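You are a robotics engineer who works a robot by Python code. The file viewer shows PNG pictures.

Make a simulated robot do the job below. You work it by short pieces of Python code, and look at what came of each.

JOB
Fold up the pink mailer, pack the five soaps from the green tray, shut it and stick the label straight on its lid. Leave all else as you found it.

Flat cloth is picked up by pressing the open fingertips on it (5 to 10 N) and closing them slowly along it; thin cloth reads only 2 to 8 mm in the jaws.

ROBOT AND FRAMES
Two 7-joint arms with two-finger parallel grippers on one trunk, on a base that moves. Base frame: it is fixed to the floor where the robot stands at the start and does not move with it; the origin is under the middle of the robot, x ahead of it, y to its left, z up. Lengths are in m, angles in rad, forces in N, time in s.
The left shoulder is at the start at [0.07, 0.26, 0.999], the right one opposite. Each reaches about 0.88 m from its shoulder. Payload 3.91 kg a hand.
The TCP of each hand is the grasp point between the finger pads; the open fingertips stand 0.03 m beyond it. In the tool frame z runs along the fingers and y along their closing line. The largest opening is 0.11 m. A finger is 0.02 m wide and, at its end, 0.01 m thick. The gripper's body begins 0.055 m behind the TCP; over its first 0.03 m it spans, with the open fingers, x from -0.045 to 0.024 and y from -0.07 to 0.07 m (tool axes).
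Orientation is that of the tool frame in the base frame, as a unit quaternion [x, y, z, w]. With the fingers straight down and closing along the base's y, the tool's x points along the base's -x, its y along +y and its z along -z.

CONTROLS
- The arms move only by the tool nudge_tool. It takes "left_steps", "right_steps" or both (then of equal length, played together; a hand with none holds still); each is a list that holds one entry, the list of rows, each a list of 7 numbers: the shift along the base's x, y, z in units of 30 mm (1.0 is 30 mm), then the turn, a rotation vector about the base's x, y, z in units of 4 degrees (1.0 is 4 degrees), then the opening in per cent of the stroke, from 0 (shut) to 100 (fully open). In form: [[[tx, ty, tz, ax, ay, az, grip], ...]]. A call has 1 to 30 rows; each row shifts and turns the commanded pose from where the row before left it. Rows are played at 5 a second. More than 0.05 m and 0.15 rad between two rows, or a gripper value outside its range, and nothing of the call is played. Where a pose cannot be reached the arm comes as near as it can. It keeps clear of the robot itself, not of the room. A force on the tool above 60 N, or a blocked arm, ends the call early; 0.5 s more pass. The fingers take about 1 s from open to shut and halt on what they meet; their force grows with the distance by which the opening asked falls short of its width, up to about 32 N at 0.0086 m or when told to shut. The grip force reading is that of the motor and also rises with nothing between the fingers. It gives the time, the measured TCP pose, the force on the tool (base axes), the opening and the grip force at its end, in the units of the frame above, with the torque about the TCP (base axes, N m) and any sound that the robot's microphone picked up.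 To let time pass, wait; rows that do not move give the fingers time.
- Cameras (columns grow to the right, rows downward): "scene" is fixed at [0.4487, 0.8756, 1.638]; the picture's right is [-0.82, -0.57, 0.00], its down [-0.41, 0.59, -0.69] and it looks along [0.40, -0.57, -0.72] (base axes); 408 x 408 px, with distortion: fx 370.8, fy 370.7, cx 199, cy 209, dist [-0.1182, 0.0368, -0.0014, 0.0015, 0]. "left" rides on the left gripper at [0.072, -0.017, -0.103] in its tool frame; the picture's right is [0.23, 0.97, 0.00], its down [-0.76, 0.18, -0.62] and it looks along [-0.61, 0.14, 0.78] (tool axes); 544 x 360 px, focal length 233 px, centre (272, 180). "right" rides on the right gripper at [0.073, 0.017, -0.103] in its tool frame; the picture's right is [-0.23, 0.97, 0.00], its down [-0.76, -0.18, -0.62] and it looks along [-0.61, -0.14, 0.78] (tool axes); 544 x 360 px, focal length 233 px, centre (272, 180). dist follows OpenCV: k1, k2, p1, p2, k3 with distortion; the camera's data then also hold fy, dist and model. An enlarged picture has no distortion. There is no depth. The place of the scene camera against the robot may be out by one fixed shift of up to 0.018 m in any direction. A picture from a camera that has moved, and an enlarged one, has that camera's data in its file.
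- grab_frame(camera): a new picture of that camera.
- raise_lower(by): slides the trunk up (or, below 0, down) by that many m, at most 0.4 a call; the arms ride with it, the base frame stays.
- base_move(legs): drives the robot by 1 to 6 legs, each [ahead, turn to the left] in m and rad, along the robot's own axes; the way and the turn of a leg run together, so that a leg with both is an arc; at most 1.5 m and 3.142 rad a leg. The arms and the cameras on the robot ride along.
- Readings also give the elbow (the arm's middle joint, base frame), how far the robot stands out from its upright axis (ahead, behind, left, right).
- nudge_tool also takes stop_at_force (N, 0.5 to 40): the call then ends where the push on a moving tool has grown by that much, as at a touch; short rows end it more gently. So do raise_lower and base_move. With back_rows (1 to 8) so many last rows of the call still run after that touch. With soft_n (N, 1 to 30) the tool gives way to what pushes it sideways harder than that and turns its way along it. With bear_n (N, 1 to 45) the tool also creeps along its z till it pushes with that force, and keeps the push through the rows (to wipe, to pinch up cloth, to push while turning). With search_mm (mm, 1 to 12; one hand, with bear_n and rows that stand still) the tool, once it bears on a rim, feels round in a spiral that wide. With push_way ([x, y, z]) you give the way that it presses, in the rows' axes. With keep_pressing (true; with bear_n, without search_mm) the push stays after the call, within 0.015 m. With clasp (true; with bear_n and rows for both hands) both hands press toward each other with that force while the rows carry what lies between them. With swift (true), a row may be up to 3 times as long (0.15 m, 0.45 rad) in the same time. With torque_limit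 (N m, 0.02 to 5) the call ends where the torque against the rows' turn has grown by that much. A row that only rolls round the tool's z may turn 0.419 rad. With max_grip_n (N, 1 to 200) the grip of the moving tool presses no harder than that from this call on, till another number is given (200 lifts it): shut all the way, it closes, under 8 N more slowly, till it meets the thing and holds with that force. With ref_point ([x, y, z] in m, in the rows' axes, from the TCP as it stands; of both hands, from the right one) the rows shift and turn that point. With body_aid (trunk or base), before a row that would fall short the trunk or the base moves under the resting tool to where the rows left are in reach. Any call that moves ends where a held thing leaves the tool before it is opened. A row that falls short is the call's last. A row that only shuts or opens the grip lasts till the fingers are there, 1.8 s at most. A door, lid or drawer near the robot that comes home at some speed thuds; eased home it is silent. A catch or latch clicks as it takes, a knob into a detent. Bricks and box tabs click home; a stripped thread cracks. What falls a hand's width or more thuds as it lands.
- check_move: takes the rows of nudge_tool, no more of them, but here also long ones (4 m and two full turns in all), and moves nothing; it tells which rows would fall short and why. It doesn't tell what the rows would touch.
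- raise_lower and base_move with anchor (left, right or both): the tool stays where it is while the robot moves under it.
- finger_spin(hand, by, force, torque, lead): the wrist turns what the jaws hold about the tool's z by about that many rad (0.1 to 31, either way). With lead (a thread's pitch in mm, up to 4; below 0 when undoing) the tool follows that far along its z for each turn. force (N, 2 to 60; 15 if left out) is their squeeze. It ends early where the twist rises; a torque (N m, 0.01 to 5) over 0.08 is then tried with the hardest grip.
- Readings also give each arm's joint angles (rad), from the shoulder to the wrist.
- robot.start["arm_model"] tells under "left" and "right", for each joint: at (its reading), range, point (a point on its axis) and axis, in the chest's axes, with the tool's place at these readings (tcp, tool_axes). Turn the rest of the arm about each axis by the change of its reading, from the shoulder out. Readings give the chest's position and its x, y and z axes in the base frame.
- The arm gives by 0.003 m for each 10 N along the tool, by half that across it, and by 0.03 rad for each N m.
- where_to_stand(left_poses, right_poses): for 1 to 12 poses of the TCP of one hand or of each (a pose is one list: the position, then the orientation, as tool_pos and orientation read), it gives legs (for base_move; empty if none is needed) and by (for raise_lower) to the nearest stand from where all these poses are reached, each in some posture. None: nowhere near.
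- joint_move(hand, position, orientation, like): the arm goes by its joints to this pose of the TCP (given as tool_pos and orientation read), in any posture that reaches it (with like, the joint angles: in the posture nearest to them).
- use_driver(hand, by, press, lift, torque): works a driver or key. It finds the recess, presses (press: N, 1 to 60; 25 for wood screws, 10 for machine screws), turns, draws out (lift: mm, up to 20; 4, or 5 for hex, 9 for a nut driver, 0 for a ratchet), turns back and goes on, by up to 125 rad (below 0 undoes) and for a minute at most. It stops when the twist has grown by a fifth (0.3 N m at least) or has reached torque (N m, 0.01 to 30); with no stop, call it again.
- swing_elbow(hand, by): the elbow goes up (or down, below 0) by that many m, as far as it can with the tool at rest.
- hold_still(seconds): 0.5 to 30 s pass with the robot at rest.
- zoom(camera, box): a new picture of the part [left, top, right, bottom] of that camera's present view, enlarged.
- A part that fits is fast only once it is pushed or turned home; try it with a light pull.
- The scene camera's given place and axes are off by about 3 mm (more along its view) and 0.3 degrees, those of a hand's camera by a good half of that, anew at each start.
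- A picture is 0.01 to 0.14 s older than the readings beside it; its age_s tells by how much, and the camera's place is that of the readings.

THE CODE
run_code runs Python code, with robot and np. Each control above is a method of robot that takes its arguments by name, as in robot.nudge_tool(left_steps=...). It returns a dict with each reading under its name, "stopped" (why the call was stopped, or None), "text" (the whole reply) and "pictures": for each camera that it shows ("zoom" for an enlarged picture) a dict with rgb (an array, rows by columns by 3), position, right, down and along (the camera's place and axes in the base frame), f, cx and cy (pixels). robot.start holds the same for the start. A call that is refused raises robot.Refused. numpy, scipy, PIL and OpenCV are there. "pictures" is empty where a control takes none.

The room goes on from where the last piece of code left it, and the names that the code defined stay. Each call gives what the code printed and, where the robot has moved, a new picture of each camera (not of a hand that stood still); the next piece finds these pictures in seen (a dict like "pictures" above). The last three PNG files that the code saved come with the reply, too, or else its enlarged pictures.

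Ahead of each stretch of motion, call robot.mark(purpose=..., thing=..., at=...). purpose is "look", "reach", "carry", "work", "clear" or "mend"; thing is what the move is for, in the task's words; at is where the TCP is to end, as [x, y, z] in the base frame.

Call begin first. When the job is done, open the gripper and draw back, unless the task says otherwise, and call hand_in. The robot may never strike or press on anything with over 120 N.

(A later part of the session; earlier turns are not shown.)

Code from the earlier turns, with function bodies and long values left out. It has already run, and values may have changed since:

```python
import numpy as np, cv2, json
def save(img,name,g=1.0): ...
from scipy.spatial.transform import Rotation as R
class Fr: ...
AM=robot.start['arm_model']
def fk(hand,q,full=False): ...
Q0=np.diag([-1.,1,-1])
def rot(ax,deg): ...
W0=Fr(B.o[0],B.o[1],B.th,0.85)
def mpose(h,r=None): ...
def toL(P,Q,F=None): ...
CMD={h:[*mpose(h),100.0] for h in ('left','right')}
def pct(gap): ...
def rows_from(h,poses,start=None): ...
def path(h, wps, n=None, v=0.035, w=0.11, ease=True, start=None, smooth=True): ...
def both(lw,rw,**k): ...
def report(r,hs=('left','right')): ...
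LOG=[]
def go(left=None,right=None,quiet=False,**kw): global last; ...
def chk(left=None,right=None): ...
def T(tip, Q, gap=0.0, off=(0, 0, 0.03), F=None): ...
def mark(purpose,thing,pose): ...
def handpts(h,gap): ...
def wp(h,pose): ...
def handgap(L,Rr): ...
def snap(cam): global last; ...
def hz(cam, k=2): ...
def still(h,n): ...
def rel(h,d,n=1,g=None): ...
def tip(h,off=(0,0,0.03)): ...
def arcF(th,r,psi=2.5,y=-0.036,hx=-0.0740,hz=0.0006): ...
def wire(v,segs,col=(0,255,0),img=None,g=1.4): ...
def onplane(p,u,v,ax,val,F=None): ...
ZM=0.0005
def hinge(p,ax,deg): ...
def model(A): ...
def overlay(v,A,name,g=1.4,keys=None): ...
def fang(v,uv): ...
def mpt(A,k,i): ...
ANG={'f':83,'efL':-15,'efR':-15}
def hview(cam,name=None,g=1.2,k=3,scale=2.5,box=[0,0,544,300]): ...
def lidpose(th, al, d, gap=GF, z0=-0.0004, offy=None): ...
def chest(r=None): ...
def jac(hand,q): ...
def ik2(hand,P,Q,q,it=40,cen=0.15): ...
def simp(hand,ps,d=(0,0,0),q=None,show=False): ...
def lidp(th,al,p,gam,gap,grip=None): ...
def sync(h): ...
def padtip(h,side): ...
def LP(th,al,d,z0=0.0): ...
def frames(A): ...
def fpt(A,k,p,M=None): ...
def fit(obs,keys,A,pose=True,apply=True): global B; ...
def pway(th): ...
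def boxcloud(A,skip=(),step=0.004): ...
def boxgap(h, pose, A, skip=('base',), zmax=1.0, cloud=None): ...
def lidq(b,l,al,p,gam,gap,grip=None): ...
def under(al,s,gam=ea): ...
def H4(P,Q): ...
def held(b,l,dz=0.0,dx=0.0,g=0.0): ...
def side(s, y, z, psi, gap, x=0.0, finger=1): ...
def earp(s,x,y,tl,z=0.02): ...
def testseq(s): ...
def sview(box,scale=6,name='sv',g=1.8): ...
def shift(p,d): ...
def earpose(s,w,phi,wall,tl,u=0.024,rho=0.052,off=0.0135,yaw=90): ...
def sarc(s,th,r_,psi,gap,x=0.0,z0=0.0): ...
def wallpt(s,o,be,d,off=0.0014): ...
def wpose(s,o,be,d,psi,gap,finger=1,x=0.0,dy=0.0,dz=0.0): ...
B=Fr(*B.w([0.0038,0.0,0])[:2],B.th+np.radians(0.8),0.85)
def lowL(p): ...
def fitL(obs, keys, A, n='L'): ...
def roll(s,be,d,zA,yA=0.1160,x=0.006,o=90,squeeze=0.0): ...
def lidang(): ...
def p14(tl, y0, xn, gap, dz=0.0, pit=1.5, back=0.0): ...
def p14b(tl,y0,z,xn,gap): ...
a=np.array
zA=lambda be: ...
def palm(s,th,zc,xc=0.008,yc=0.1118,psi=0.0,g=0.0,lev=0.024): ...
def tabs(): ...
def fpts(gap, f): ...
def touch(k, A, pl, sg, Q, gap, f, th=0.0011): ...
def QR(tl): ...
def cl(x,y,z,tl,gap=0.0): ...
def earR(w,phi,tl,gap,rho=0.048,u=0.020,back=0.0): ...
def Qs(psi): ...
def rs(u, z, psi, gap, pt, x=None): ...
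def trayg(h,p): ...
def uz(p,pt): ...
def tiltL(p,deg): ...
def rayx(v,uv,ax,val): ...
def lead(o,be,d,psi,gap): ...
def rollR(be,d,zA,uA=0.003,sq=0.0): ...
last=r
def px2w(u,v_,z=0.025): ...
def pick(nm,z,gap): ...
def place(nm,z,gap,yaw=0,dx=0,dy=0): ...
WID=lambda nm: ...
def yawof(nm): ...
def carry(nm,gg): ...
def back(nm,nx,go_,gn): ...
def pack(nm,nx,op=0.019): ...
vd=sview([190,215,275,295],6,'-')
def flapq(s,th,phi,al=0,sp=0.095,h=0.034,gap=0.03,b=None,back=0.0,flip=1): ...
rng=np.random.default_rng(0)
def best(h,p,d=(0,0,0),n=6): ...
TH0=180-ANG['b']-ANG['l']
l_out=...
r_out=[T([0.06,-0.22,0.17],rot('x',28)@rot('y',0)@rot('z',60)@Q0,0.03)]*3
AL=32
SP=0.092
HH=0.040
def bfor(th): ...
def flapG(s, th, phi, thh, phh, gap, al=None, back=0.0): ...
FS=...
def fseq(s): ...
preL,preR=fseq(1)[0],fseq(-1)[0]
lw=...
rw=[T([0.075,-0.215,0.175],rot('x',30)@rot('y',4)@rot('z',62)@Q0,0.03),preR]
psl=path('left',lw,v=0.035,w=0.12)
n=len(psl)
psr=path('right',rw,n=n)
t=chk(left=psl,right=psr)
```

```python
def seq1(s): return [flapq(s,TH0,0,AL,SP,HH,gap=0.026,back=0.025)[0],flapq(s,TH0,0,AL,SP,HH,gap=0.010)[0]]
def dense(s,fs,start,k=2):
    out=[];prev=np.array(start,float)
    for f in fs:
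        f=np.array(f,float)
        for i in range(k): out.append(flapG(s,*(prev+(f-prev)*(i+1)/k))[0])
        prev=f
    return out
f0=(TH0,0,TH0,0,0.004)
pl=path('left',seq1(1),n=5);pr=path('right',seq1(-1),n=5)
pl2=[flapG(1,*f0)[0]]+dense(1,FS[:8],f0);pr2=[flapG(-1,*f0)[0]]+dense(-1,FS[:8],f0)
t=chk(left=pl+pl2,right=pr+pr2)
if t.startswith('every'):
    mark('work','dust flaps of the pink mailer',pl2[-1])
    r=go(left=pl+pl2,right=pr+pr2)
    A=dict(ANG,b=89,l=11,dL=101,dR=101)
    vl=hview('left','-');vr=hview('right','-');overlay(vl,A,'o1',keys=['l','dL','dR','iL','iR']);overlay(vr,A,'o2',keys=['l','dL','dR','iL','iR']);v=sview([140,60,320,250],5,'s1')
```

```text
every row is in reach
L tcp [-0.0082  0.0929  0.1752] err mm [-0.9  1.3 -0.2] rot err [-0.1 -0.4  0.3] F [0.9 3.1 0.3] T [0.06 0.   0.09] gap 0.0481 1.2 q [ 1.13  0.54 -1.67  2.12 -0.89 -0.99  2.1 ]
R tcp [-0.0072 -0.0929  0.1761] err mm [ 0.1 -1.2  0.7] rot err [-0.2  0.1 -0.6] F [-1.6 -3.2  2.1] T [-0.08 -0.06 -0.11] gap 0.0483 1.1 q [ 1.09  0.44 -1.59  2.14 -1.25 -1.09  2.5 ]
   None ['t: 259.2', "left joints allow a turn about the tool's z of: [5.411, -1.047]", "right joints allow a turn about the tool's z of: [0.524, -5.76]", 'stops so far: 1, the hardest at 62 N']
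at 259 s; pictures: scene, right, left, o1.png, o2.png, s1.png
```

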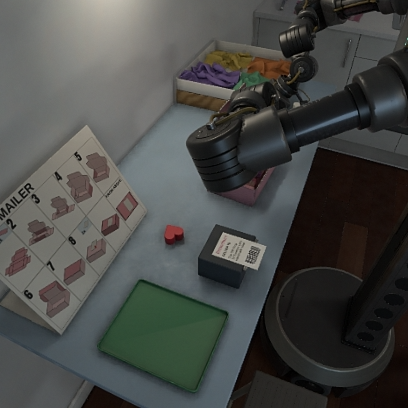

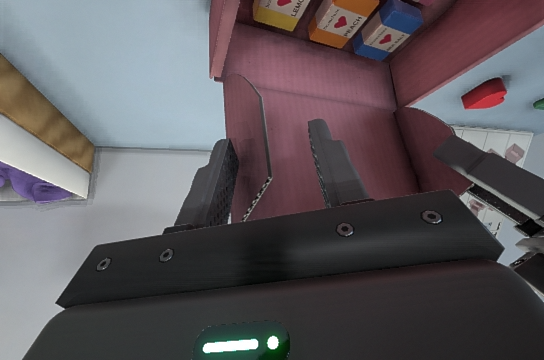

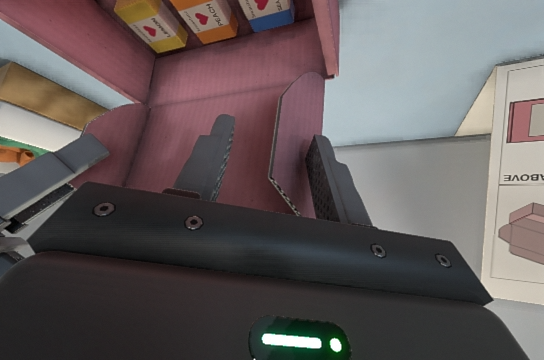

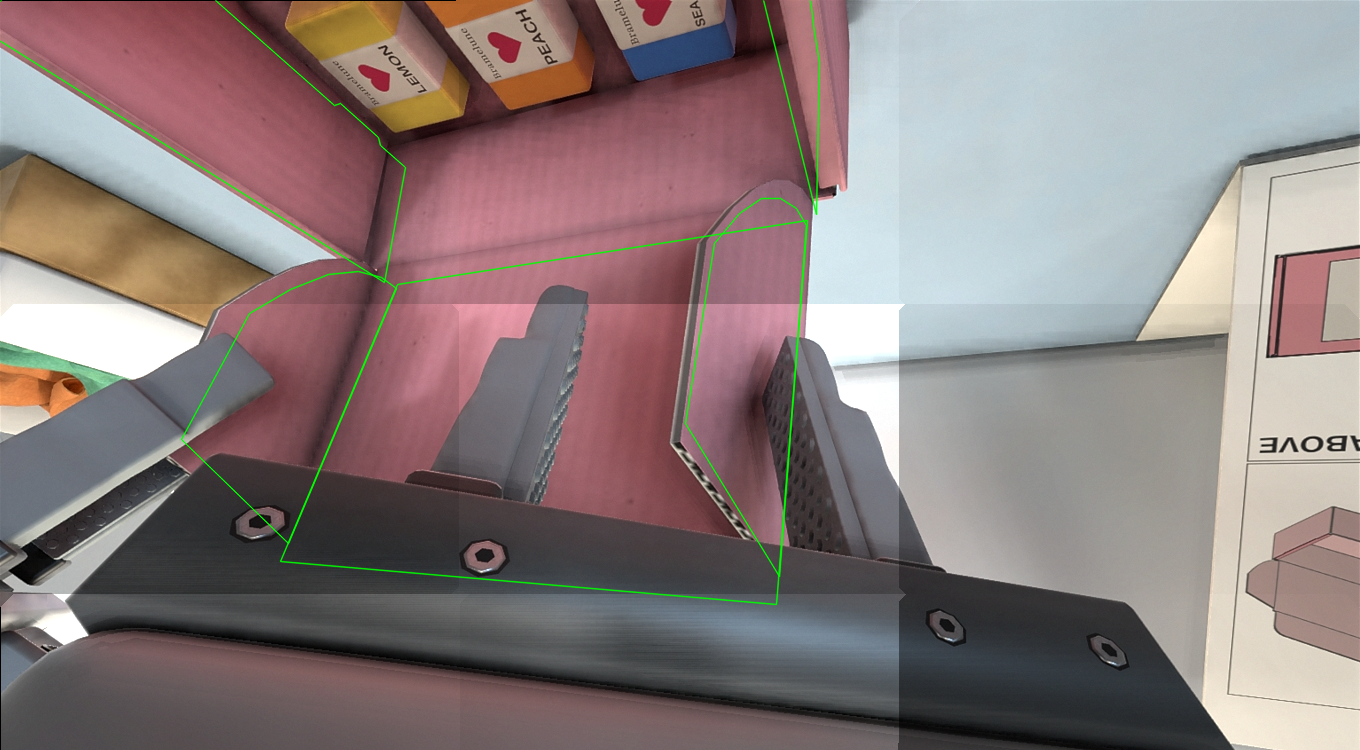

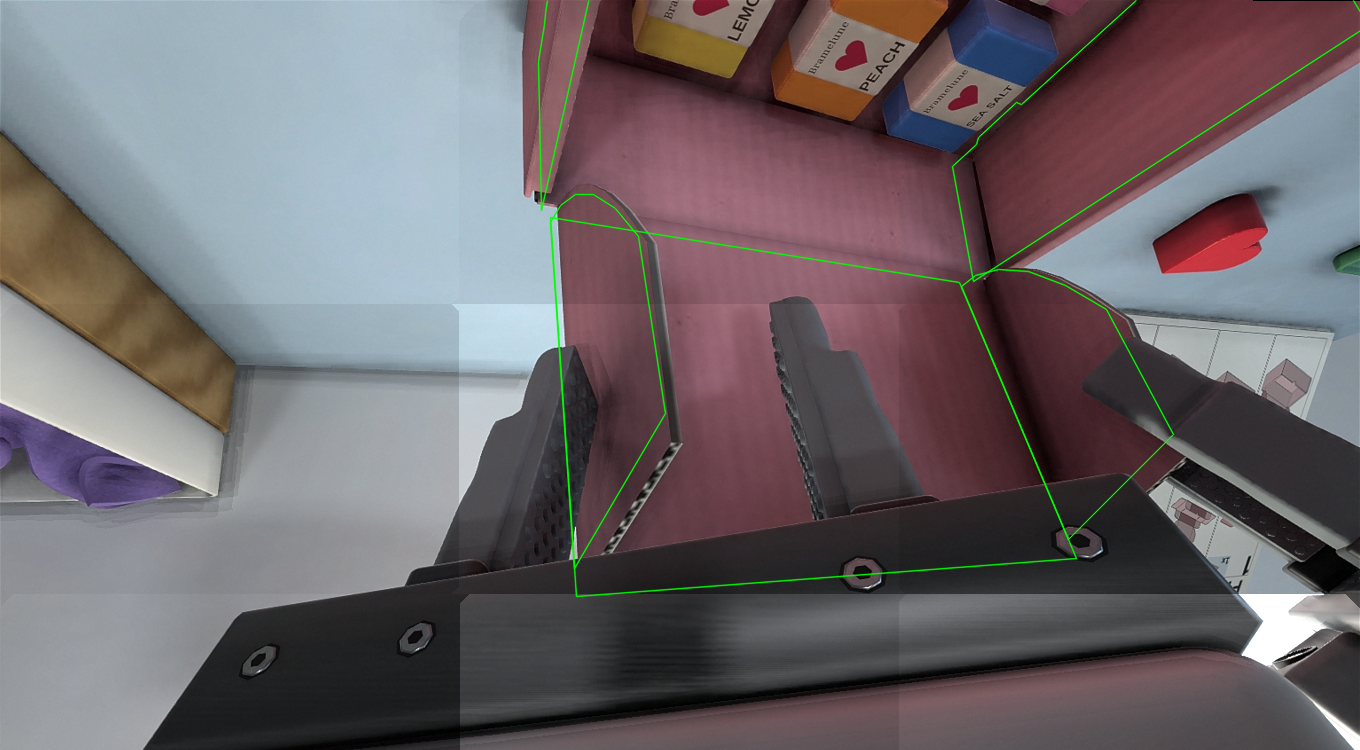

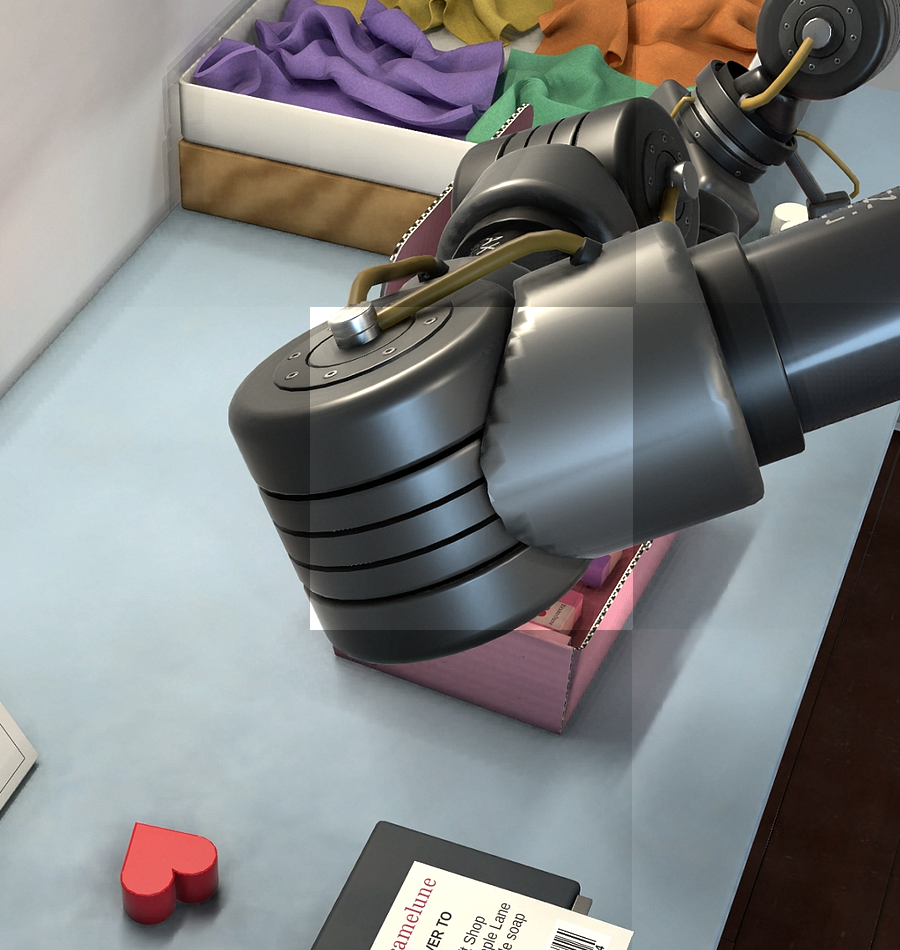

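```python
obs=[(vl,a([678,441.]),'dL',(0.259,0.163)),(vl,a([702,243.]),'dL',(0.206,0.163)),(vl,a([846,188.]),'oL',(0.075,0.184,0.0005)),(vl,a([365,262.]),'iR',(0.071,-0.191,0.0008)),(vl,a([213,311.]),'dR',(0.206,-0.163)),
 (vr,a([677,444.]),'dR',(0.259,-0.163)),(vr,a([653,243.]),'dR',(0.206,-0.163)),(vr,a([525,195.]),'oR',(0.075,-0.184,0.0005)),(vr,a([995,260.]),'iL',(0.071,0.191,0.0008)),
 (v,a([335,656.]),'base',(0.075,0.116,0.001)),(v,a([561,733.]),'base',(-0.075,0.116,0.001)),(v,a([571,648.]),'oL',(-0.075,0.184,0.0005)),(v,a([579,648.]),'f',(-0.143,0.112))]
ANG.update(b=89,l=11,dL=101,dR=101)
A=fit(obs,['l','dL','dR','f'],ANG,pose=True,apply=True);print(W0.l(B.o),np.degrees(B.th-W0.th))
overlay(vl,ANG,'o1',keys=['l','dL','dR','iL','iR']);overlay(vr,ANG,'o2',keys=['l','dL','dR','iL','iR'])
def flaploc(s,useCMD=False):
    h='left' if s>0 else 'right';P,Q=(CMD[h][0],CMD[h][1]) if useCMD else mpose(h)
    c=B.l(P+Q@[-0.01,s*last[h+'_finger_gap']/2,0.03]);M=frames(ANG)['dL' if s>0 else 'dR']
    q=(np.linalg.inv(M)@np.r_[c,1])[:3];return q[0]-0.1425,s*q[1]-0.104,q[2]-ZM
print(np.round(flaploc(1),4),np.round(flaploc(-1),4))
```

```text
pose [-14.11   2.91  -0.18] {'l': np.float64(5.8), 'dL': np.float64(102.2), 'dR': np.float64(97.1), 'f': np.float64(86.7)} res mm [ 0.1  1.4  0.3  0.5 -2.3  1.1 -1.   2.1  1.5  1.6 -0.3 -2.1 -0.2 -2.2
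  2.7 -2.   2.7  3.3 -1.2 -1.3 -0.   0.3  1.8 -0.   0.3 -0.8]
[ 0.01665178 -0.00489378  0.        ] -3.7863500291753787
[0.093  0.0277 0.0004] [ 0.0935  0.0253 -0.0028]
at 259 s; pictures: o1.png, o2.png
```

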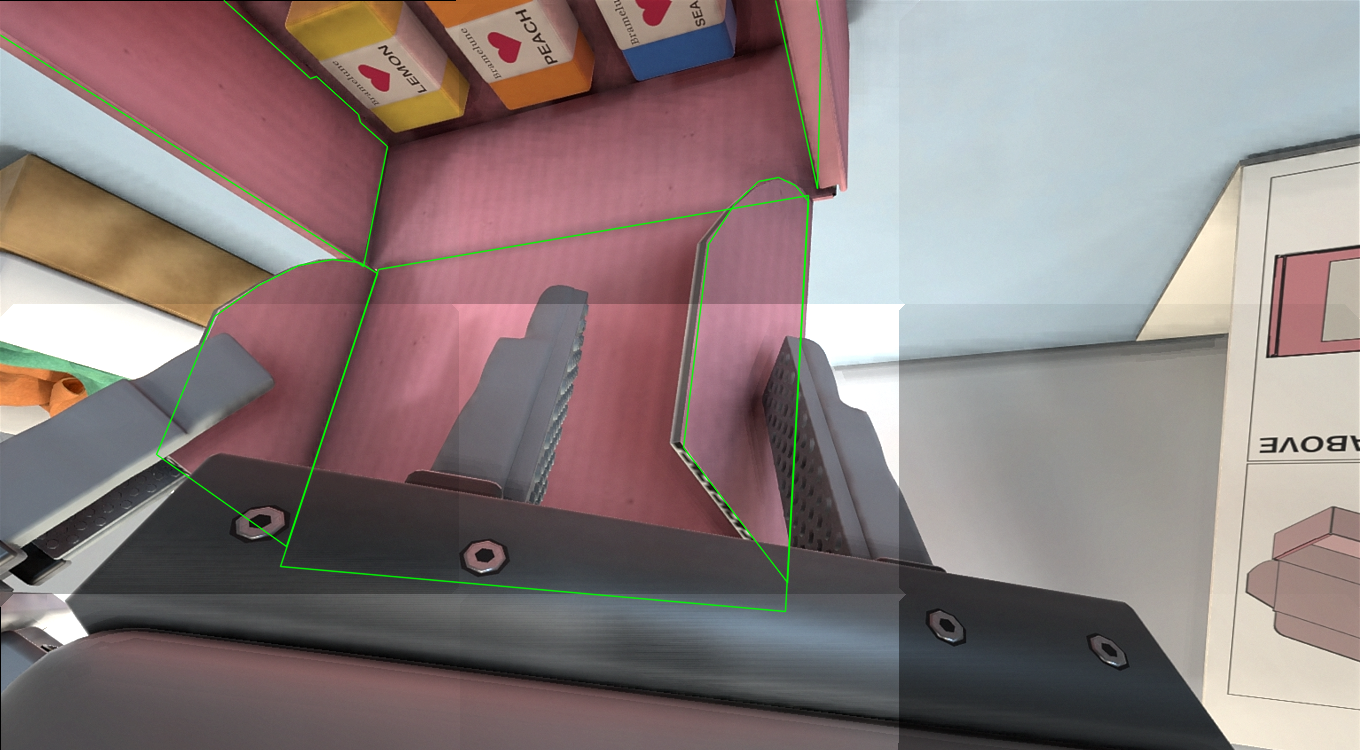

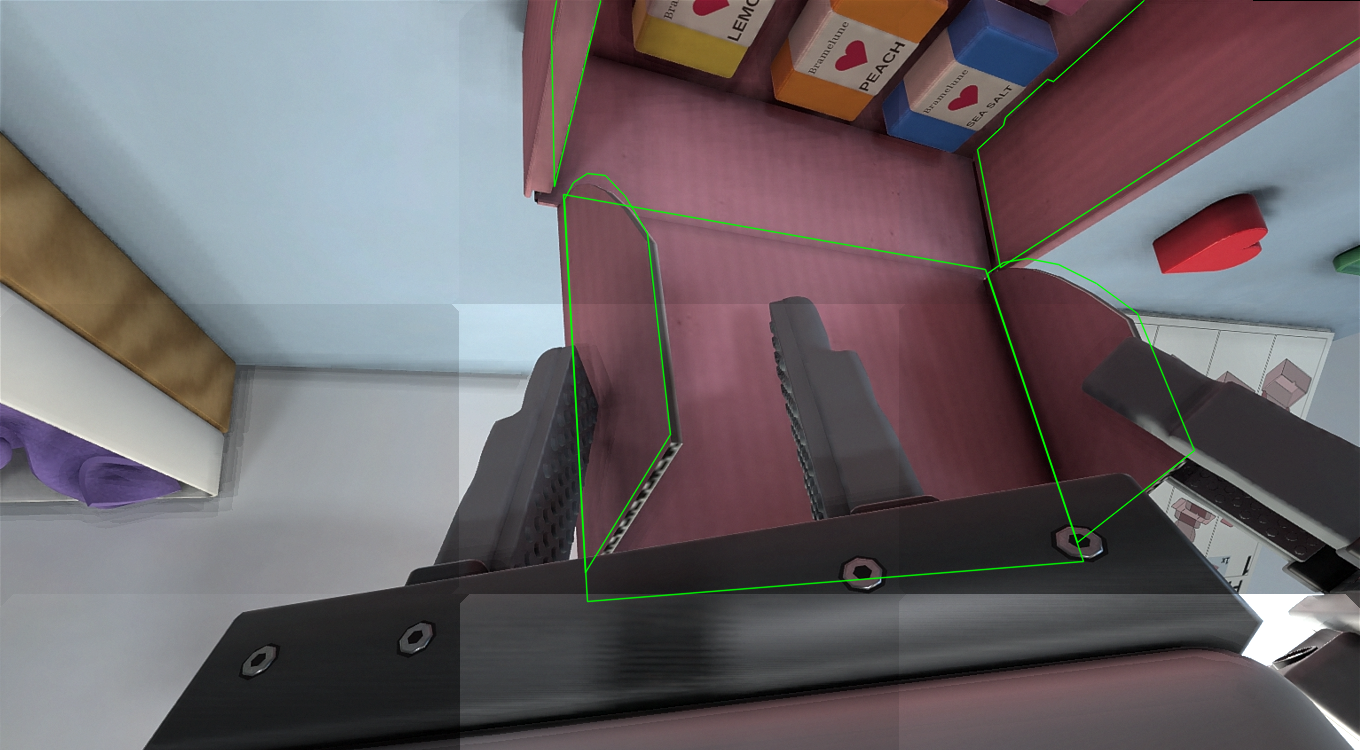

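```python
def swing(s,dth,dor,start=None,dr=0.0):
    h='left' if s>0 else 'right';P,Q,g=start or CMD[h];off=np.array([-0.01,s*g*0.0011/2,0.03])
    c=P+Q@off;H=B.w([0.0755,0,0.0698]);ax=B.R[:,1]
    d=c-H;dy=d@ax;rad=d-dy*ax;rad*=1-dr/np.linalg.norm(rad)
    c2=H+dy*ax+rot(ax,-dth)@rad;Q2=rot(ax,-dor)@Q
    return (c2-Q2@off,Q2,g)
ss=np.cumsum([0.4,0.8,1,1,1,1,1,1,0.8,0.4]);ss/=ss[-1]
pl=[swing(1,47*u,23*u,dr=0.001*u) for u in ss];pr=[swing(-1,47*u,23*u,dr=0.001*u) for u in ss]
A=dict(ANG,b=90,l=52,dL=100,dR=100)
print(boxgap('left',pl[-1],A,skip=('base','dL')),boxgap('right',pr[-1],A,skip=('base','dR')))
t=chk(left=pl,right=pr)
if t.startswith('every'):
    mark('work','lid of the pink mailer',pl[-1])
    r=go(left=pl,right=pr)
    vl=hview('left','-');vr=hview('right','-');overlay(vl,A,'o1',keys=['l','dL','dR','iL','iR','f']);overlay(vr,A,'o2',keys=['l','dL','dR','iL','iR','f']);v=sview([140,60,320,250],5,'s1')
```

```text
(7, 9) (9, 9)
every row is in reach
L tcp [-0.0508  0.0884  0.1062] err mm [-0.2 -0.3 -0.8] rot err [-0.1  0.1 -0.3] F [-0.4  0.1  0.2] T [ 0.03 -0.    0.01] gap 0.0478 0.1 q [ 0.57  0.51 -1.95  2.    1.22 -0.85  0.1 ]
R tcp [-0.0512 -0.0941  0.109 ] err mm [-0.9  0.4  1.6] rot err [0.1 0.6 0.1] F [ 0.6  0.1 -1.1] T [-0.01 -0.03 -0.04] gap 0.0479 0.1 q [ 1.24  0.03 -2.54  2.04 -0.61 -1.72  2.71]
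   None ['t: 261.7', "left joints allow a turn about the tool's z of: [3.142, -2.967]", "right joints allow a turn about the tool's z of: [0.349, -2.618]", 'stops so far: 1, the hardest at 62 N']
at 262 s; pictures: scene, right, left, o1.png, o2.png, s1.png
```

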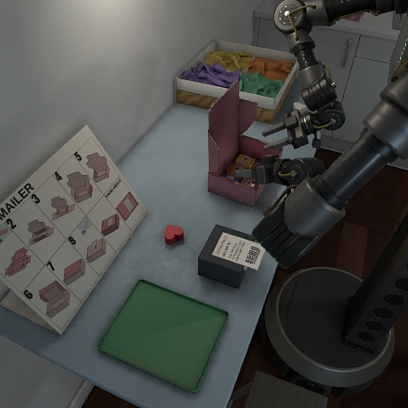

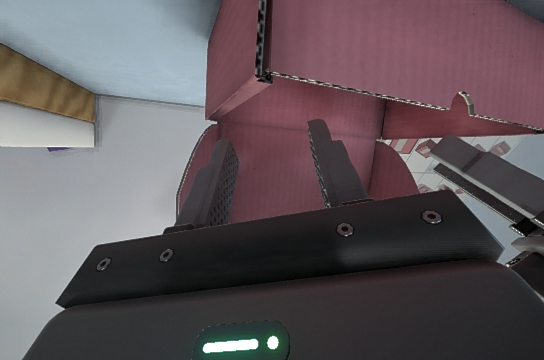

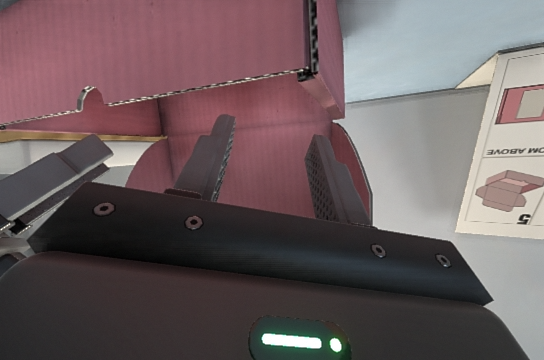

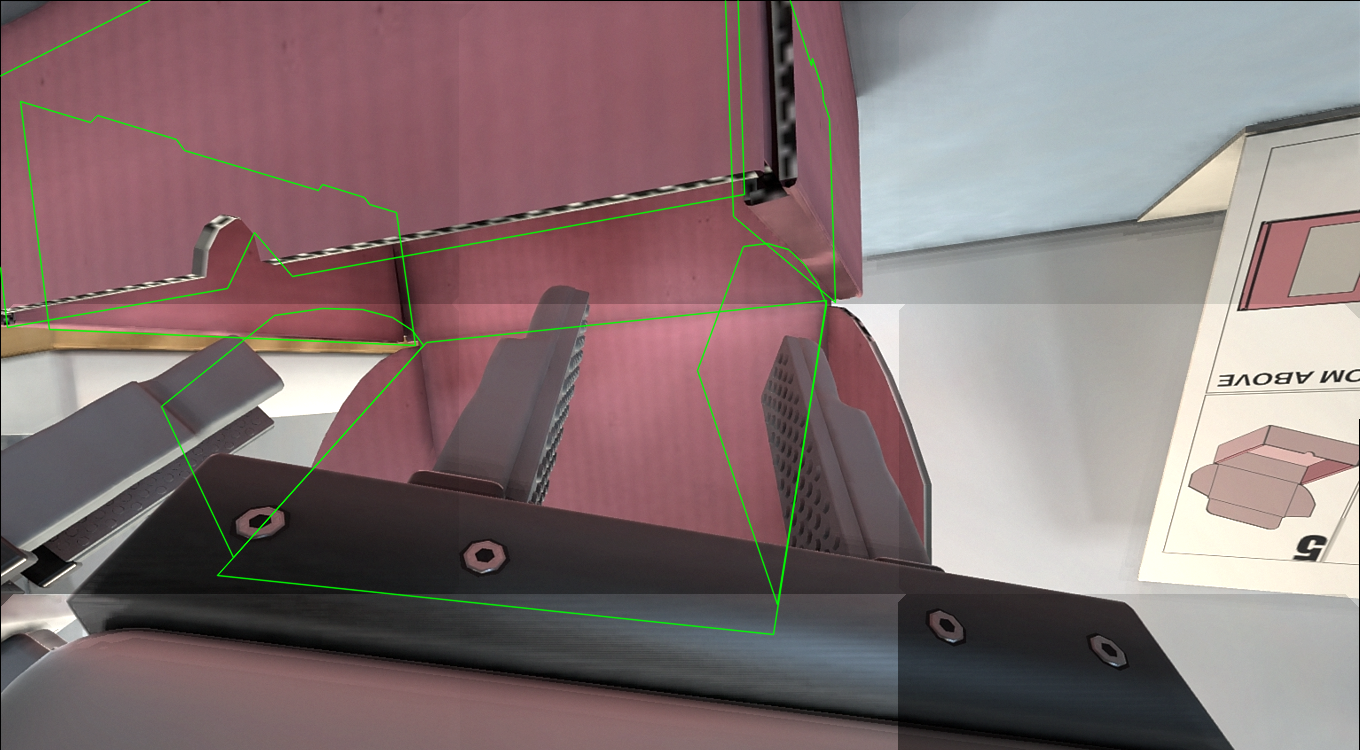

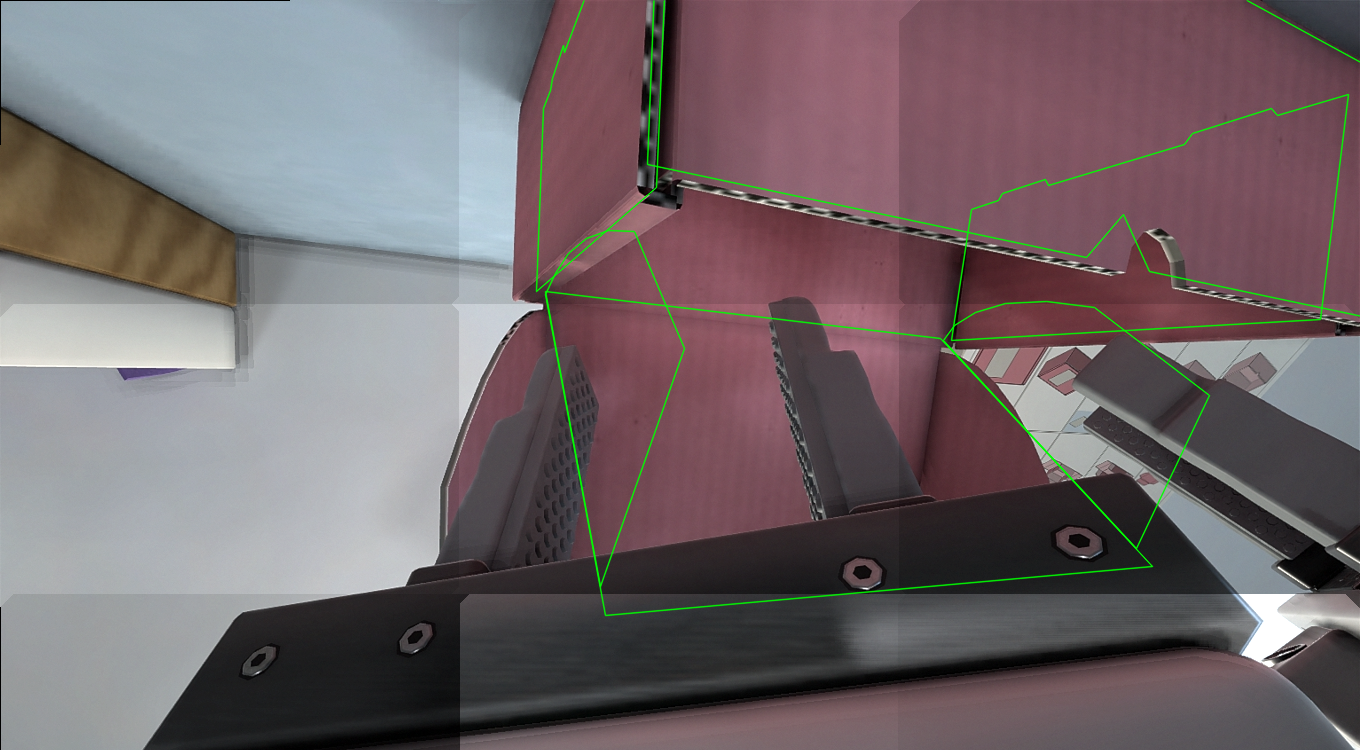

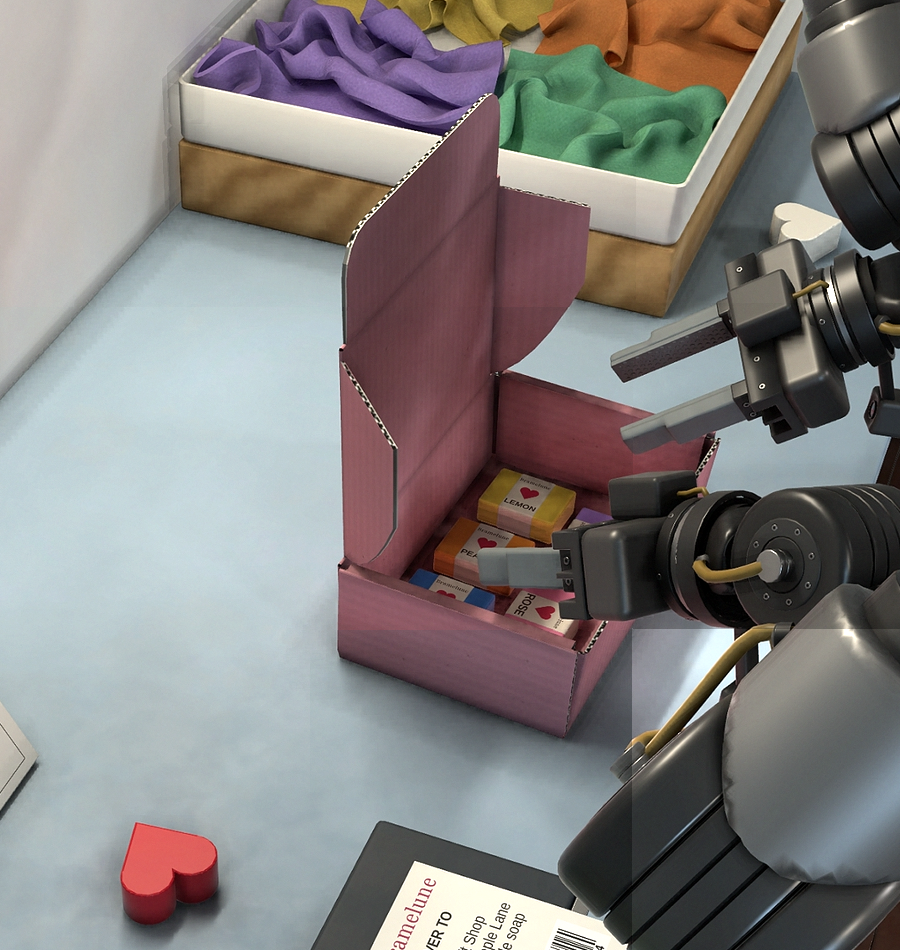

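```python
obs=[(v,a([339,657.]),'base',(0.075,0.116,0.001)),(v,a([566,736.]),'base',(-0.075,0.116,0.001)),(v,a([576,653.]),'oL',(-0.075,0.184,0.0005)),(v,a([339,568.]),'oL',(0.075,0.184,0.0005)),(v,a([718,439.]),'f',(-0.143,-0.112)),(v,a([502,371.]),'oR',(0.075,-0.184,0.0005)),
 (v,a([499,178.]),'l',(0.287,-0.104)),(v,a([341,348.]),'l',(0.287,0.104)),(v,a([589,206.]),'dR',(0.259,-0.163)),(v,a([395,448.]),'dL',(0.259,0.163)),(v,a([395,529.]),'dL',(0.206,0.163)),(v,a([487,95.]),'t',(0.349,-0.084)),
 (vl,a([789,185.]),'oL',(-0.075,0.184)),(vl,a([862,296.]),'oL',(0.075,0.184,0.0005)),(vl,a([928,485.]),'dL',(0.206,0.163)),(vr,a([647,190.]),'oR',(-0.075,-0.184)),(vr,a([514,298.]),'oR',(0.075,-0.184,0.0005)),(vr,a([444,488.]),'dR',(0.206,-0.163))]
ANG.update(b=88,l=0,dL=55,dR=55,t=0)
A=fit(obs,['l','dL','dR','f','t'],ANG,pose=True,apply=True);print(W0.l(B.o),np.degrees(B.th-W0.th))
overlay(v,ANG,'o1')
print(W0.l(np.array(last['left_elbow'])),W0.l(np.array(last['right_elbow'])),W0.l(chest()[0]))
vd2=sview([190,215,275,295],6,'-');save(np.hstack([vd['rgb'],vd2['rgb']]),'d1',1.3)
print([ (round(e['t'],1),np.round(e['left_joint angles'],2).tolist()) for e in LOG[-2:]])
```

```text
pose [-5.85  1.63 -1.2 ] {'l': np.float64(-1.1), 'dL': np.float64(54.2), 'dR': np.float64(50.8), 'f': np.float64(86.0), 't': np.float64(-0.1)} res mm [-0.6 -0.9 -1.   1.7  1.   0.2  1.   1.3 -0.   0.1 -1.6 -1.  -0.4 -0.5
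  0.1  1.8 -0.6  0.3 -0.9  0.7 -0.4 -0.2  0.2 -1.  -2.   1.2 -3.   1.2
 -1.5  0.3  3.  -4.4  1.8 -4.   0.7 -4.5]
[ 0.01092061 -0.00287639  0.        ] -4.989693386762175
[-0.18358207  0.41286844  0.2643    ] [-0.01468174 -0.26092385  0.4161    ] [-0.43323266 -0.0068088   0.5622    ]
[(259.2, [1.13, 0.54, -1.67, 2.12, -0.89, -0.99, 2.1]), (261.7, [0.57, 0.51, -1.95, 2.0, 1.22, -0.85, 0.1])]
at 262 s; pictures: o1.png, d1.png
```

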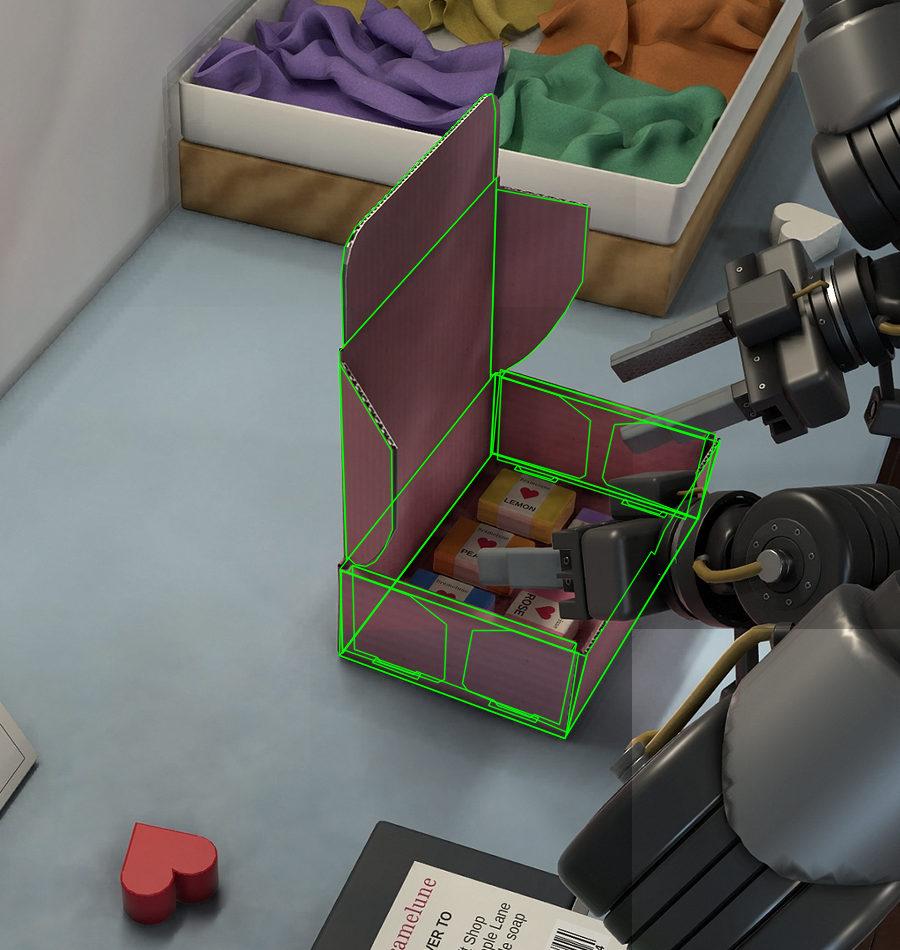

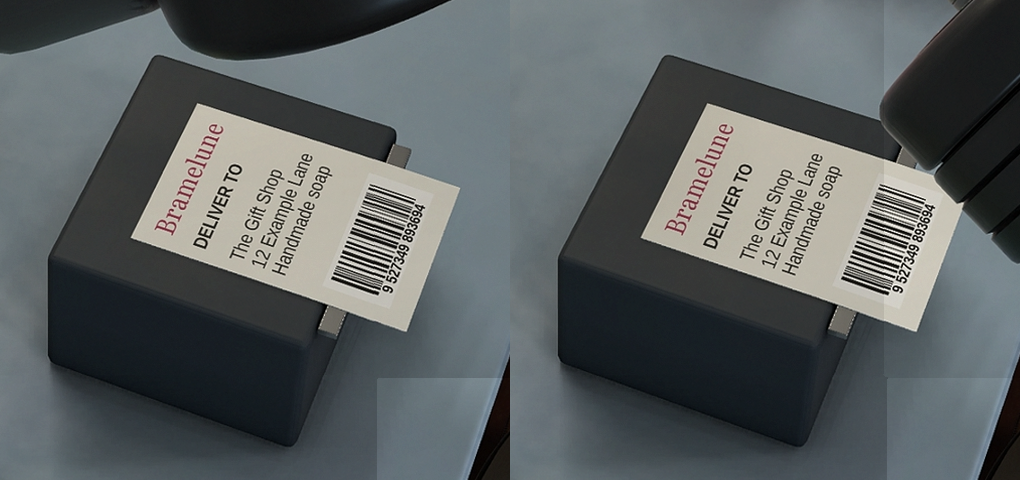

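```python
def Ath(th,**k): b=bfor(th);return dict(ANG,b=b,l=180-th-b,**k)
def bfor(th): return float(np.interp(th,[40,75,93,114],[90,89.5,88,86.4]))
def tuckq(th,t,al=45,gap=0.03,back=0.0,d=0.024,y=-0.058,dz=0.0):
    A=Ath(th,t=t);M=frames(A)['t'];p=(M@np.r_[0.287+d,y,ZM,1])[:3]
    D_=M[:3,0];Wo=np.array([0,-1.,0]);c,sn=np.cos(np.radians(al)),np.sin(np.radians(al))
    zt=-(D_*c+Wo*sn);xt=Wo*c-D_*sn;Q=np.c_[xt,np.cross(zt,xt),zt]
    return T(p-back*zt+[0,0,dz],Q,gap),A
def cornerq(s,th,wB,nB,wA,nA,p=45,sB=0.10):
    M=frames(Ath(th))['l'];S_,n_=M[:3,0],M[:3,2];w_=np.array([0,s,0.]);O=(M@np.r_[0.1425+sB,s*0.104,ZM,1])[:3]
    gap=np.hypot(wA-wB,nA-nB);c=(w_*(wA-wB)+n_*(nA-nB))/gap;d=(-w_*(nA-nB)+n_*(wA-wB))/gap
    cp,sp=np.cos(np.radians(p)),np.sin(np.radians(p));zt=d*cp-S_*sp;xt=-(d*sp+S_*cp);Q=np.c_[xt,np.cross(zt,xt),zt]
    return T(O+w_*(wA+wB)/2+n_*(nA+nB)/2,Q,gap,(-0.01,0,0.03))
TH1=180-ANG['b']-ANG['l']
TS=[(TH1,0),(97,20),(101,42),(105,64),(108,85),(110,105)]
CS=[(97,0.028,-0.012,0.078,0.030,52),(95,-0.012,-0.004,0.039,0.039,52),(86,-0.012,-0.0012,0.039,0.040,50),(78,-0.013,-0.0012,0.037,0.040,48),(76,-0.020,-0.0012,0.020,0.040,46),(75,-0.024,-0.0012,0.006,0.041,45),(74,-0.026,-0.0012,-0.004,0.040,45),(62,-0.026,-0.0012,-0.004,0.040,45),(50,-0.026,-0.0012,-0.004,0.040,45),(38,-0.026,-0.0012,-0.004,0.040,45)]
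rw=[T([-0.02,-0.14,0.16],rot('x',25)@rot('y',-30)@rot('z',55)@Q0,0.04),tuckq(TH1,0,back=0.075)[0]]+[tuckq(*x,gap=0)[0] for x in TS]+[tuckq(99,60,gap=0.03)[0],tuckq(99,60,gap=0.04,back=0.075)[0],shift(cornerq(-1,*CS[0]),(0,-0.02,0.03))]+[cornerq(-1,*c) for c in CS]
lw=[T([-0.02,0.16,0.14],rot('x',-25)@rot('y',-30)@rot('z',-55)@Q0,0.05)]+[cornerq(1,*CS[0])]*10+[cornerq(1,*c) for c in CS]
print(len(lw),len(rw));chk(left=lw,right=rw)
for c,ph in zip(CS,(54,54,54,54,63,82,97,97,97,97)):
    A=Ath(c[0],dL=ph,dR=ph,t=58);p=cornerq(1,*c)
    print(c[0],round(p[2]*0.0011,3),(B.R.T@p[1][:,2]).round(2),boxgap('left',p,A,skip=('base','l','dL')),boxgap('left',p,A,zmax=0.01),boxgap('left',p,A))
for x in TS: p,A=tuckq(*x,gap=0.002);print(x,boxgap('right',p,A,skip=('base','t')),round(handgap(lw[1],p),3))
```

```text
21 21
left hand would fall short: row 2, 3, 4, 5, 6, 7, 8, 9, 10, 11, 12 (row 2: joint 3 at its end (1 is at the shoulder); short by 0.003 m and 0.035 rad; another posture of the arm reaches the last pose; with body_aid the robot looks for a place from which the rows are in reach)
right hand would fall short: row 1, 2, 3, 4, 5, 6, 7, 8, 9, 10, 11, 12, 13, 14, 15, 16, 17, 18, 19, 20, 21 (row 1: joint 3, 7 at its end (1 is at the shoulder); short by 0.042 m and 0.192 rad; another posture of the arm reaches the last pose; with body_aid the robot looks for a place from which the rows are in reach)
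97 0.065 [-0.56 -0.4  -0.72] (51, 1) (40, 1) (27, 0)
95 0.067 [-0.54 -0.4  -0.74] (26, 1) (14, 1) (4, 0)
86 0.066 [-0.45 -0.4  -0.8 ] (26, 1) (12, 1) (1, 0)
78 0.065 [-0.35 -0.43 -0.83] (27, 1) (12, 1) (2, 0)
76 0.057 [-0.3  -0.5  -0.82] (25, 1) (11, 1) (1, 4)
75 0.052 [-0.21 -0.58 -0.79] (23, 1) (10, 1) (1, 4)
74 0.047 [-0.13 -0.62 -0.77] (21, 1) (8, 1) (1, 4)
62 0.047 [ 0.04 -0.62 -0.78] (21, 1) (8, 1) (1, 4)
50 0.047 [ 0.2  -0.62 -0.76] (21, 1) (8, 1) (2, 4)
38 0.047 [ 0.35 -0.62 -0.7 ] (19, 4) (8, 1) (1, 4)
(np.float64(93.0849397319093), 0) (17, 0) 0.192
(97, 20) (17, 4) 0.192
(101, 42) (17, 4) 0.189
(105, 64) (17, 4) 0.185
(108, 85) (17, 4) 0.181
(110, 105) (7, 8) 0.178
at 262 s; pictures: scene
```

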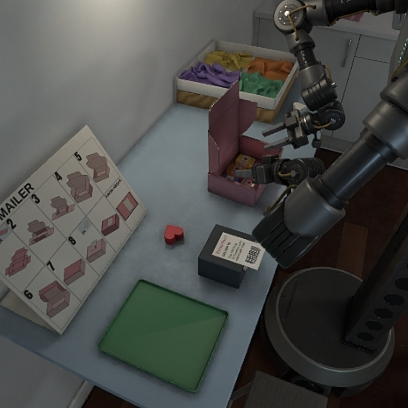

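```python
def iks(h,p,n=14,d=(0,0,0)):
    c,Rc=chest();c=c+Rc@np.array(d,float);rg=np.array(AM[h]['range']);out=[]
    for i in range(n):
        q=np.clip(np.array([1.0,0.6,-1.4,1.4,-0.3,0,1.0])+rng.normal(size=7)*[0.6,0.5,0.7,0.4,0.8,0.9,1.2],rg[:,0]+.05,rg[:,1]-.05)
        q,e,er=ik2(h,Rc.T@(p[0]-c),Rc.T@p[1],q,70)
        if e+0.1*er<0.002: out.append((round(float(np.minimum(q-rg[:,0],rg[:,1]-q).min()),2),q.round(2).tolist()))
    return sorted(out,reverse=True)
for nm,p in (('pre',rw[1]),('end',rw[7]),('P0',rw[11]),('P9',rw[-1])):
    print(nm,iks('right',p)[:4])
print('L P0',iks('left',lw[1])[:4]);print('L P9',iks('left',lw[-1])[:4])
```

```text
pre [(0.69, [1.48, 0.77, -1.64, 1.83, -0.75, 0.26, 1.22]), (0.68, [1.56, 0.76, -1.79, 1.84, -0.64, 0.28, 1.26]), (0.68, [1.55, 0.76, -1.76, 1.83, -0.66, 0.28, 1.25]), (0.67, [1.45, 0.77, -1.59, 1.82, -0.79, 0.25, 1.21])]
end [(0.68, [0.75, 0.64, -1.77, 1.83, 0.77, -0.26, -0.74]), (0.67, [0.64, 0.65, -1.58, 1.84, 0.64, -0.23, -0.8]), (0.66, [0.51, 0.64, -1.37, 1.85, 0.5, -0.2, -0.86]), (0.66, [0.43, 0.62, -1.25, 1.86, 0.41, -0.19, -0.89])]
P0 [(0.36, [1.48, 0.24, -2.19, 0.91, -1.1, 1.05, -0.05]), (0.36, [1.48, 0.24, -2.19, 0.91, -1.1, 1.05, -0.06]), (0.36, [1.48, 0.24, -2.2, 0.92, -1.09, 1.06, -0.04]), (0.36, [1.47, 0.24, -2.19, 0.91, -1.11, 1.05, -0.06])]
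P9 [(0.44, [0.28, 0.62, -0.76, 2.08, -0.79, -0.68, -0.4]), (0.43, [0.52, 0.75, -1.16, 2.09, -0.51, -0.65, -0.31]), (0.42, [1.05, 0.75, -1.96, 2.09, -0.04, -0.63, -0.16]), (0.42, [0.91, 0.78, -1.75, 2.09, -0.16, -0.63, -0.2])]
L P0 [(0.04, [1.2, 0.11, -2.52, 0.22, 1.13, 1.86, 1.74]), (0.04, [1.2, 0.11, -2.52, 0.22, 1.13, 1.86, 1.74]), (0.04, [1.2, 0.11, -2.52, 0.22, 1.13, 1.86, 1.74])]
L P9 [(0.53, [0.48, 0.73, -0.95, 1.98, -0.76, -0.44, -0.4]), (0.52, [0.73, 0.81, -1.35, 2.0, -0.51, -0.41, -0.32]), (0.52, [0.71, 0.81, -1.33, 2.0, -0.52, -0.41, -0.33]), (0.52, [0.68, 0.8, -1.28, 1.99, -0.55, -0.41, -0.33])]
at 262 s; pictures: none, as the robot has not moved
```

```python
def jpath(h,q1,g1,n=12,q0=None):
    c,Rc=chest();q0=np.array(last[h+'_joint angles']) if q0 is None else np.array(q0);q1=np.array(q1);out=[]
    for u in np.linspace(0,1,n+1)[1:]:
        p,r_=fk(h,q0+(q1-q0)*u);out.append((c+Rc@p,Rc@r_,CMD[h][2]+(g1-CMD[h][2])*u))
    return out
jp=jpath('right',[1.48,0.77,-1.64,1.83,-0.75,0.26,1.22],pct(0.03))
for p in jp: print(B.l(p[0]+0.03*p[1][:,2]).round(3),(B.R.T@p[1][:,2]).round(2),boxgap('right',p,ANG))
chk(right=jp+rw[1:])
```

```text
[-0.006 -0.094  0.08 ] [ 0.74  0.25 -0.62] (10, 4)
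[ 0.005 -0.098  0.072] [ 0.68  0.22 -0.7 ] (7, 4)
[ 0.014 -0.1    0.069] [ 0.6   0.21 -0.77] (5, 4)
[ 0.024 -0.101  0.071] [ 0.52  0.21 -0.83] (6, 4)
[ 0.033 -0.1    0.079] [ 0.44  0.23 -0.87] (-3, 8)
[ 0.042 -0.099  0.093] [ 0.35  0.28 -0.89] (-13, 8)
[ 0.052 -0.097  0.112] [ 0.28  0.33 -0.9 ] (-6, 5)
[ 0.061 -0.095  0.137] [ 0.2   0.4  -0.89] (-4, 4)
[ 0.07  -0.096  0.168] [ 0.13  0.47 -0.87] (3, 5)
[ 0.079 -0.098  0.204] [ 0.07  0.55 -0.83] (10, 4)
[ 0.086 -0.103  0.246] [ 0.02  0.63 -0.77] (15, 4)
[ 0.09  -0.112  0.291] [-0.03  0.71 -0.7 ] (31, 0)
every row is in reach
at 262 s; pictures: scene
```

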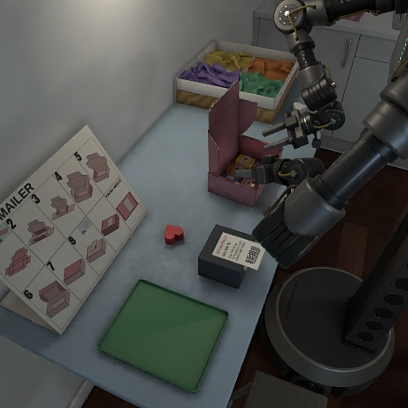

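```python
preR=tuckq(TH1,0,back=0.07)[0]
def bow(jp,off,end):
    n=len(jp);out=[]
    dP=end[0]-jp[-1][0];dQ=R.from_matrix(end[1]@jp[-1][1].T).as_rotvec()
    for i,p in enumerate(jp):
        u=(i+1)/n;out.append((p[0]+B.R@np.array(off)*np.sin(np.pi*u)+dP*u,R.from_rotvec(dQ*u).as_matrix()@p[1],p[2]))
    return out
for off in ((-0.03,-0.03,0.025),(-0.015,-0.045,0.03),(-0.04,-0.01,0.03)):
    jb=bow(jp,off,preR);print(off,[boxgap('right',p,ANG)[0] for p in jb]);chk(right=jb+rw[2:])
PL0=cornerq(1,78,0.022,-0.014,0.064,0.036,46)
print(iks('left',PL0)[:4])
```

```text
(-0.03, -0.03, 0.025) [19, 7, 3, 9, 11, 0, -5, -4, -2, 4, 7, 26]
every row is in reach
(-0.015, -0.045, 0.03) [16, 3, 5, 16, 12, 10, 12, 12, 8, 11, 12, 26]
every row is in reach
(-0.04, -0.01, 0.03) [18, 17, 14, 18, 24, 17, 8, -1, -1, 0, 3, 26]
every row is in reach
[(0.5, [1.43, 0.51, -1.9, 1.35, -0.96, 0.59, 0.06]), (0.48, [1.42, 0.52, -1.87, 1.34, -0.98, 0.58, 0.05]), (0.47, [1.41, 0.52, -1.86, 1.34, -0.99, 0.57, 0.04]), (0.46, [1.4, 0.52, -1.85, 1.34, -1.01, 0.57, 0.03])]
at 262 s; pictures: scene
```

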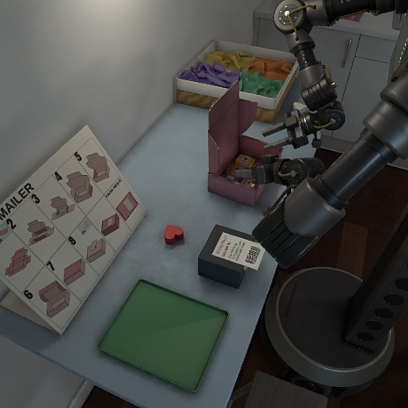

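```python
def bow2(jp,fo,end):
    n=len(jp);out=[];dP=end[0]-jp[-1][0];dQ=R.from_matrix(end[1]@jp[-1][1].T).as_rotvec()
    for i,p in enumerate(jp):
        u=(i+1)/n;out.append((p[0]+B.R@np.array(fo(u))*np.sin(np.pi*u)+dP*u,R.from_rotvec(dQ*u).as_matrix()@p[1],p[2]))
    return out
jb=bow2(jp,lambda u:(-0.045*(1-u),-0.095*u,0.055*(1-u)+0.015),preR)
waitL=cornerq(1,78,0.058,-0.010,0.098,0.038,46)
qs=iks('left',waitL);print(qs[:2])
jl=bow2(jpath('left',qs[0][1],waitL[2]),lambda u:(-0.02,0.045,0.05),waitL)
print([boxgap('right',p,ANG)[0] for p in jb],[boxgap('left',p,ANG)[0] for p in jl])
print([B.l(p[0]).round(3).tolist() for p in jl[::2]])
psr=path('right',jb,v=0.03,w=0.1,smooth=False);n=len(psr);psl=path('left',jl,n=n,smooth=False)
print(n,min(boxgap('right',p,ANG)[0] for p in psr),min(boxgap('left',p,ANG)[0] for p in psl),max(R.from_matrix(b_[1]@a_[1].T).magnitude() for a_,b_ in zip(psl[:-1],psl[1:])))
CL=[cornerq(1,78,0.022,-0.012,0.062,0.036,46),cornerq(1,77,-0.003,-0.004,0.035,0.040,46)]+[cornerq(1,*c) for c in CS[4:]]
chk(left=psl+CL,right=psr+[rw[2],rw[4],rw[7],rw[9],rw[11],rw[14],rw[17],rw[20]])
```

```text
[(0.46, [1.42, 0.57, -1.89, 1.33, -1.01, 0.61, -0.02]), (0.45, [1.42, 0.57, -1.88, 1.33, -1.01, 0.6, -0.02])]
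[26, 24, 24, 13, 6, 8, 17, 6, -4, 17, 21, 26] [47, 44, 34, 29, 25, 17, -3, -4, -6, -3, 17, 36]
[[-0.023, 0.071, 0.134], [0.001, 0.051, 0.166], [0.012, 0.053, 0.167], [0.024, 0.082, 0.152], [0.039, 0.131, 0.144], [0.051, 0.183, 0.161]]
17 -1 -7 0.14065542441228387
right hand would fall short: row 10, 11, 12, 13, 14, 15, 16, 17, 18, 19, 20, 21, 22, 23, 24, 25 (row 10: the arm would meet the robot's body; short by 0.007 m and 0.035 rad; another posture of the arm reaches the last pose; with body_aid the robot looks for a place from which the rows are in reach)
at 262 s; pictures: scene
```

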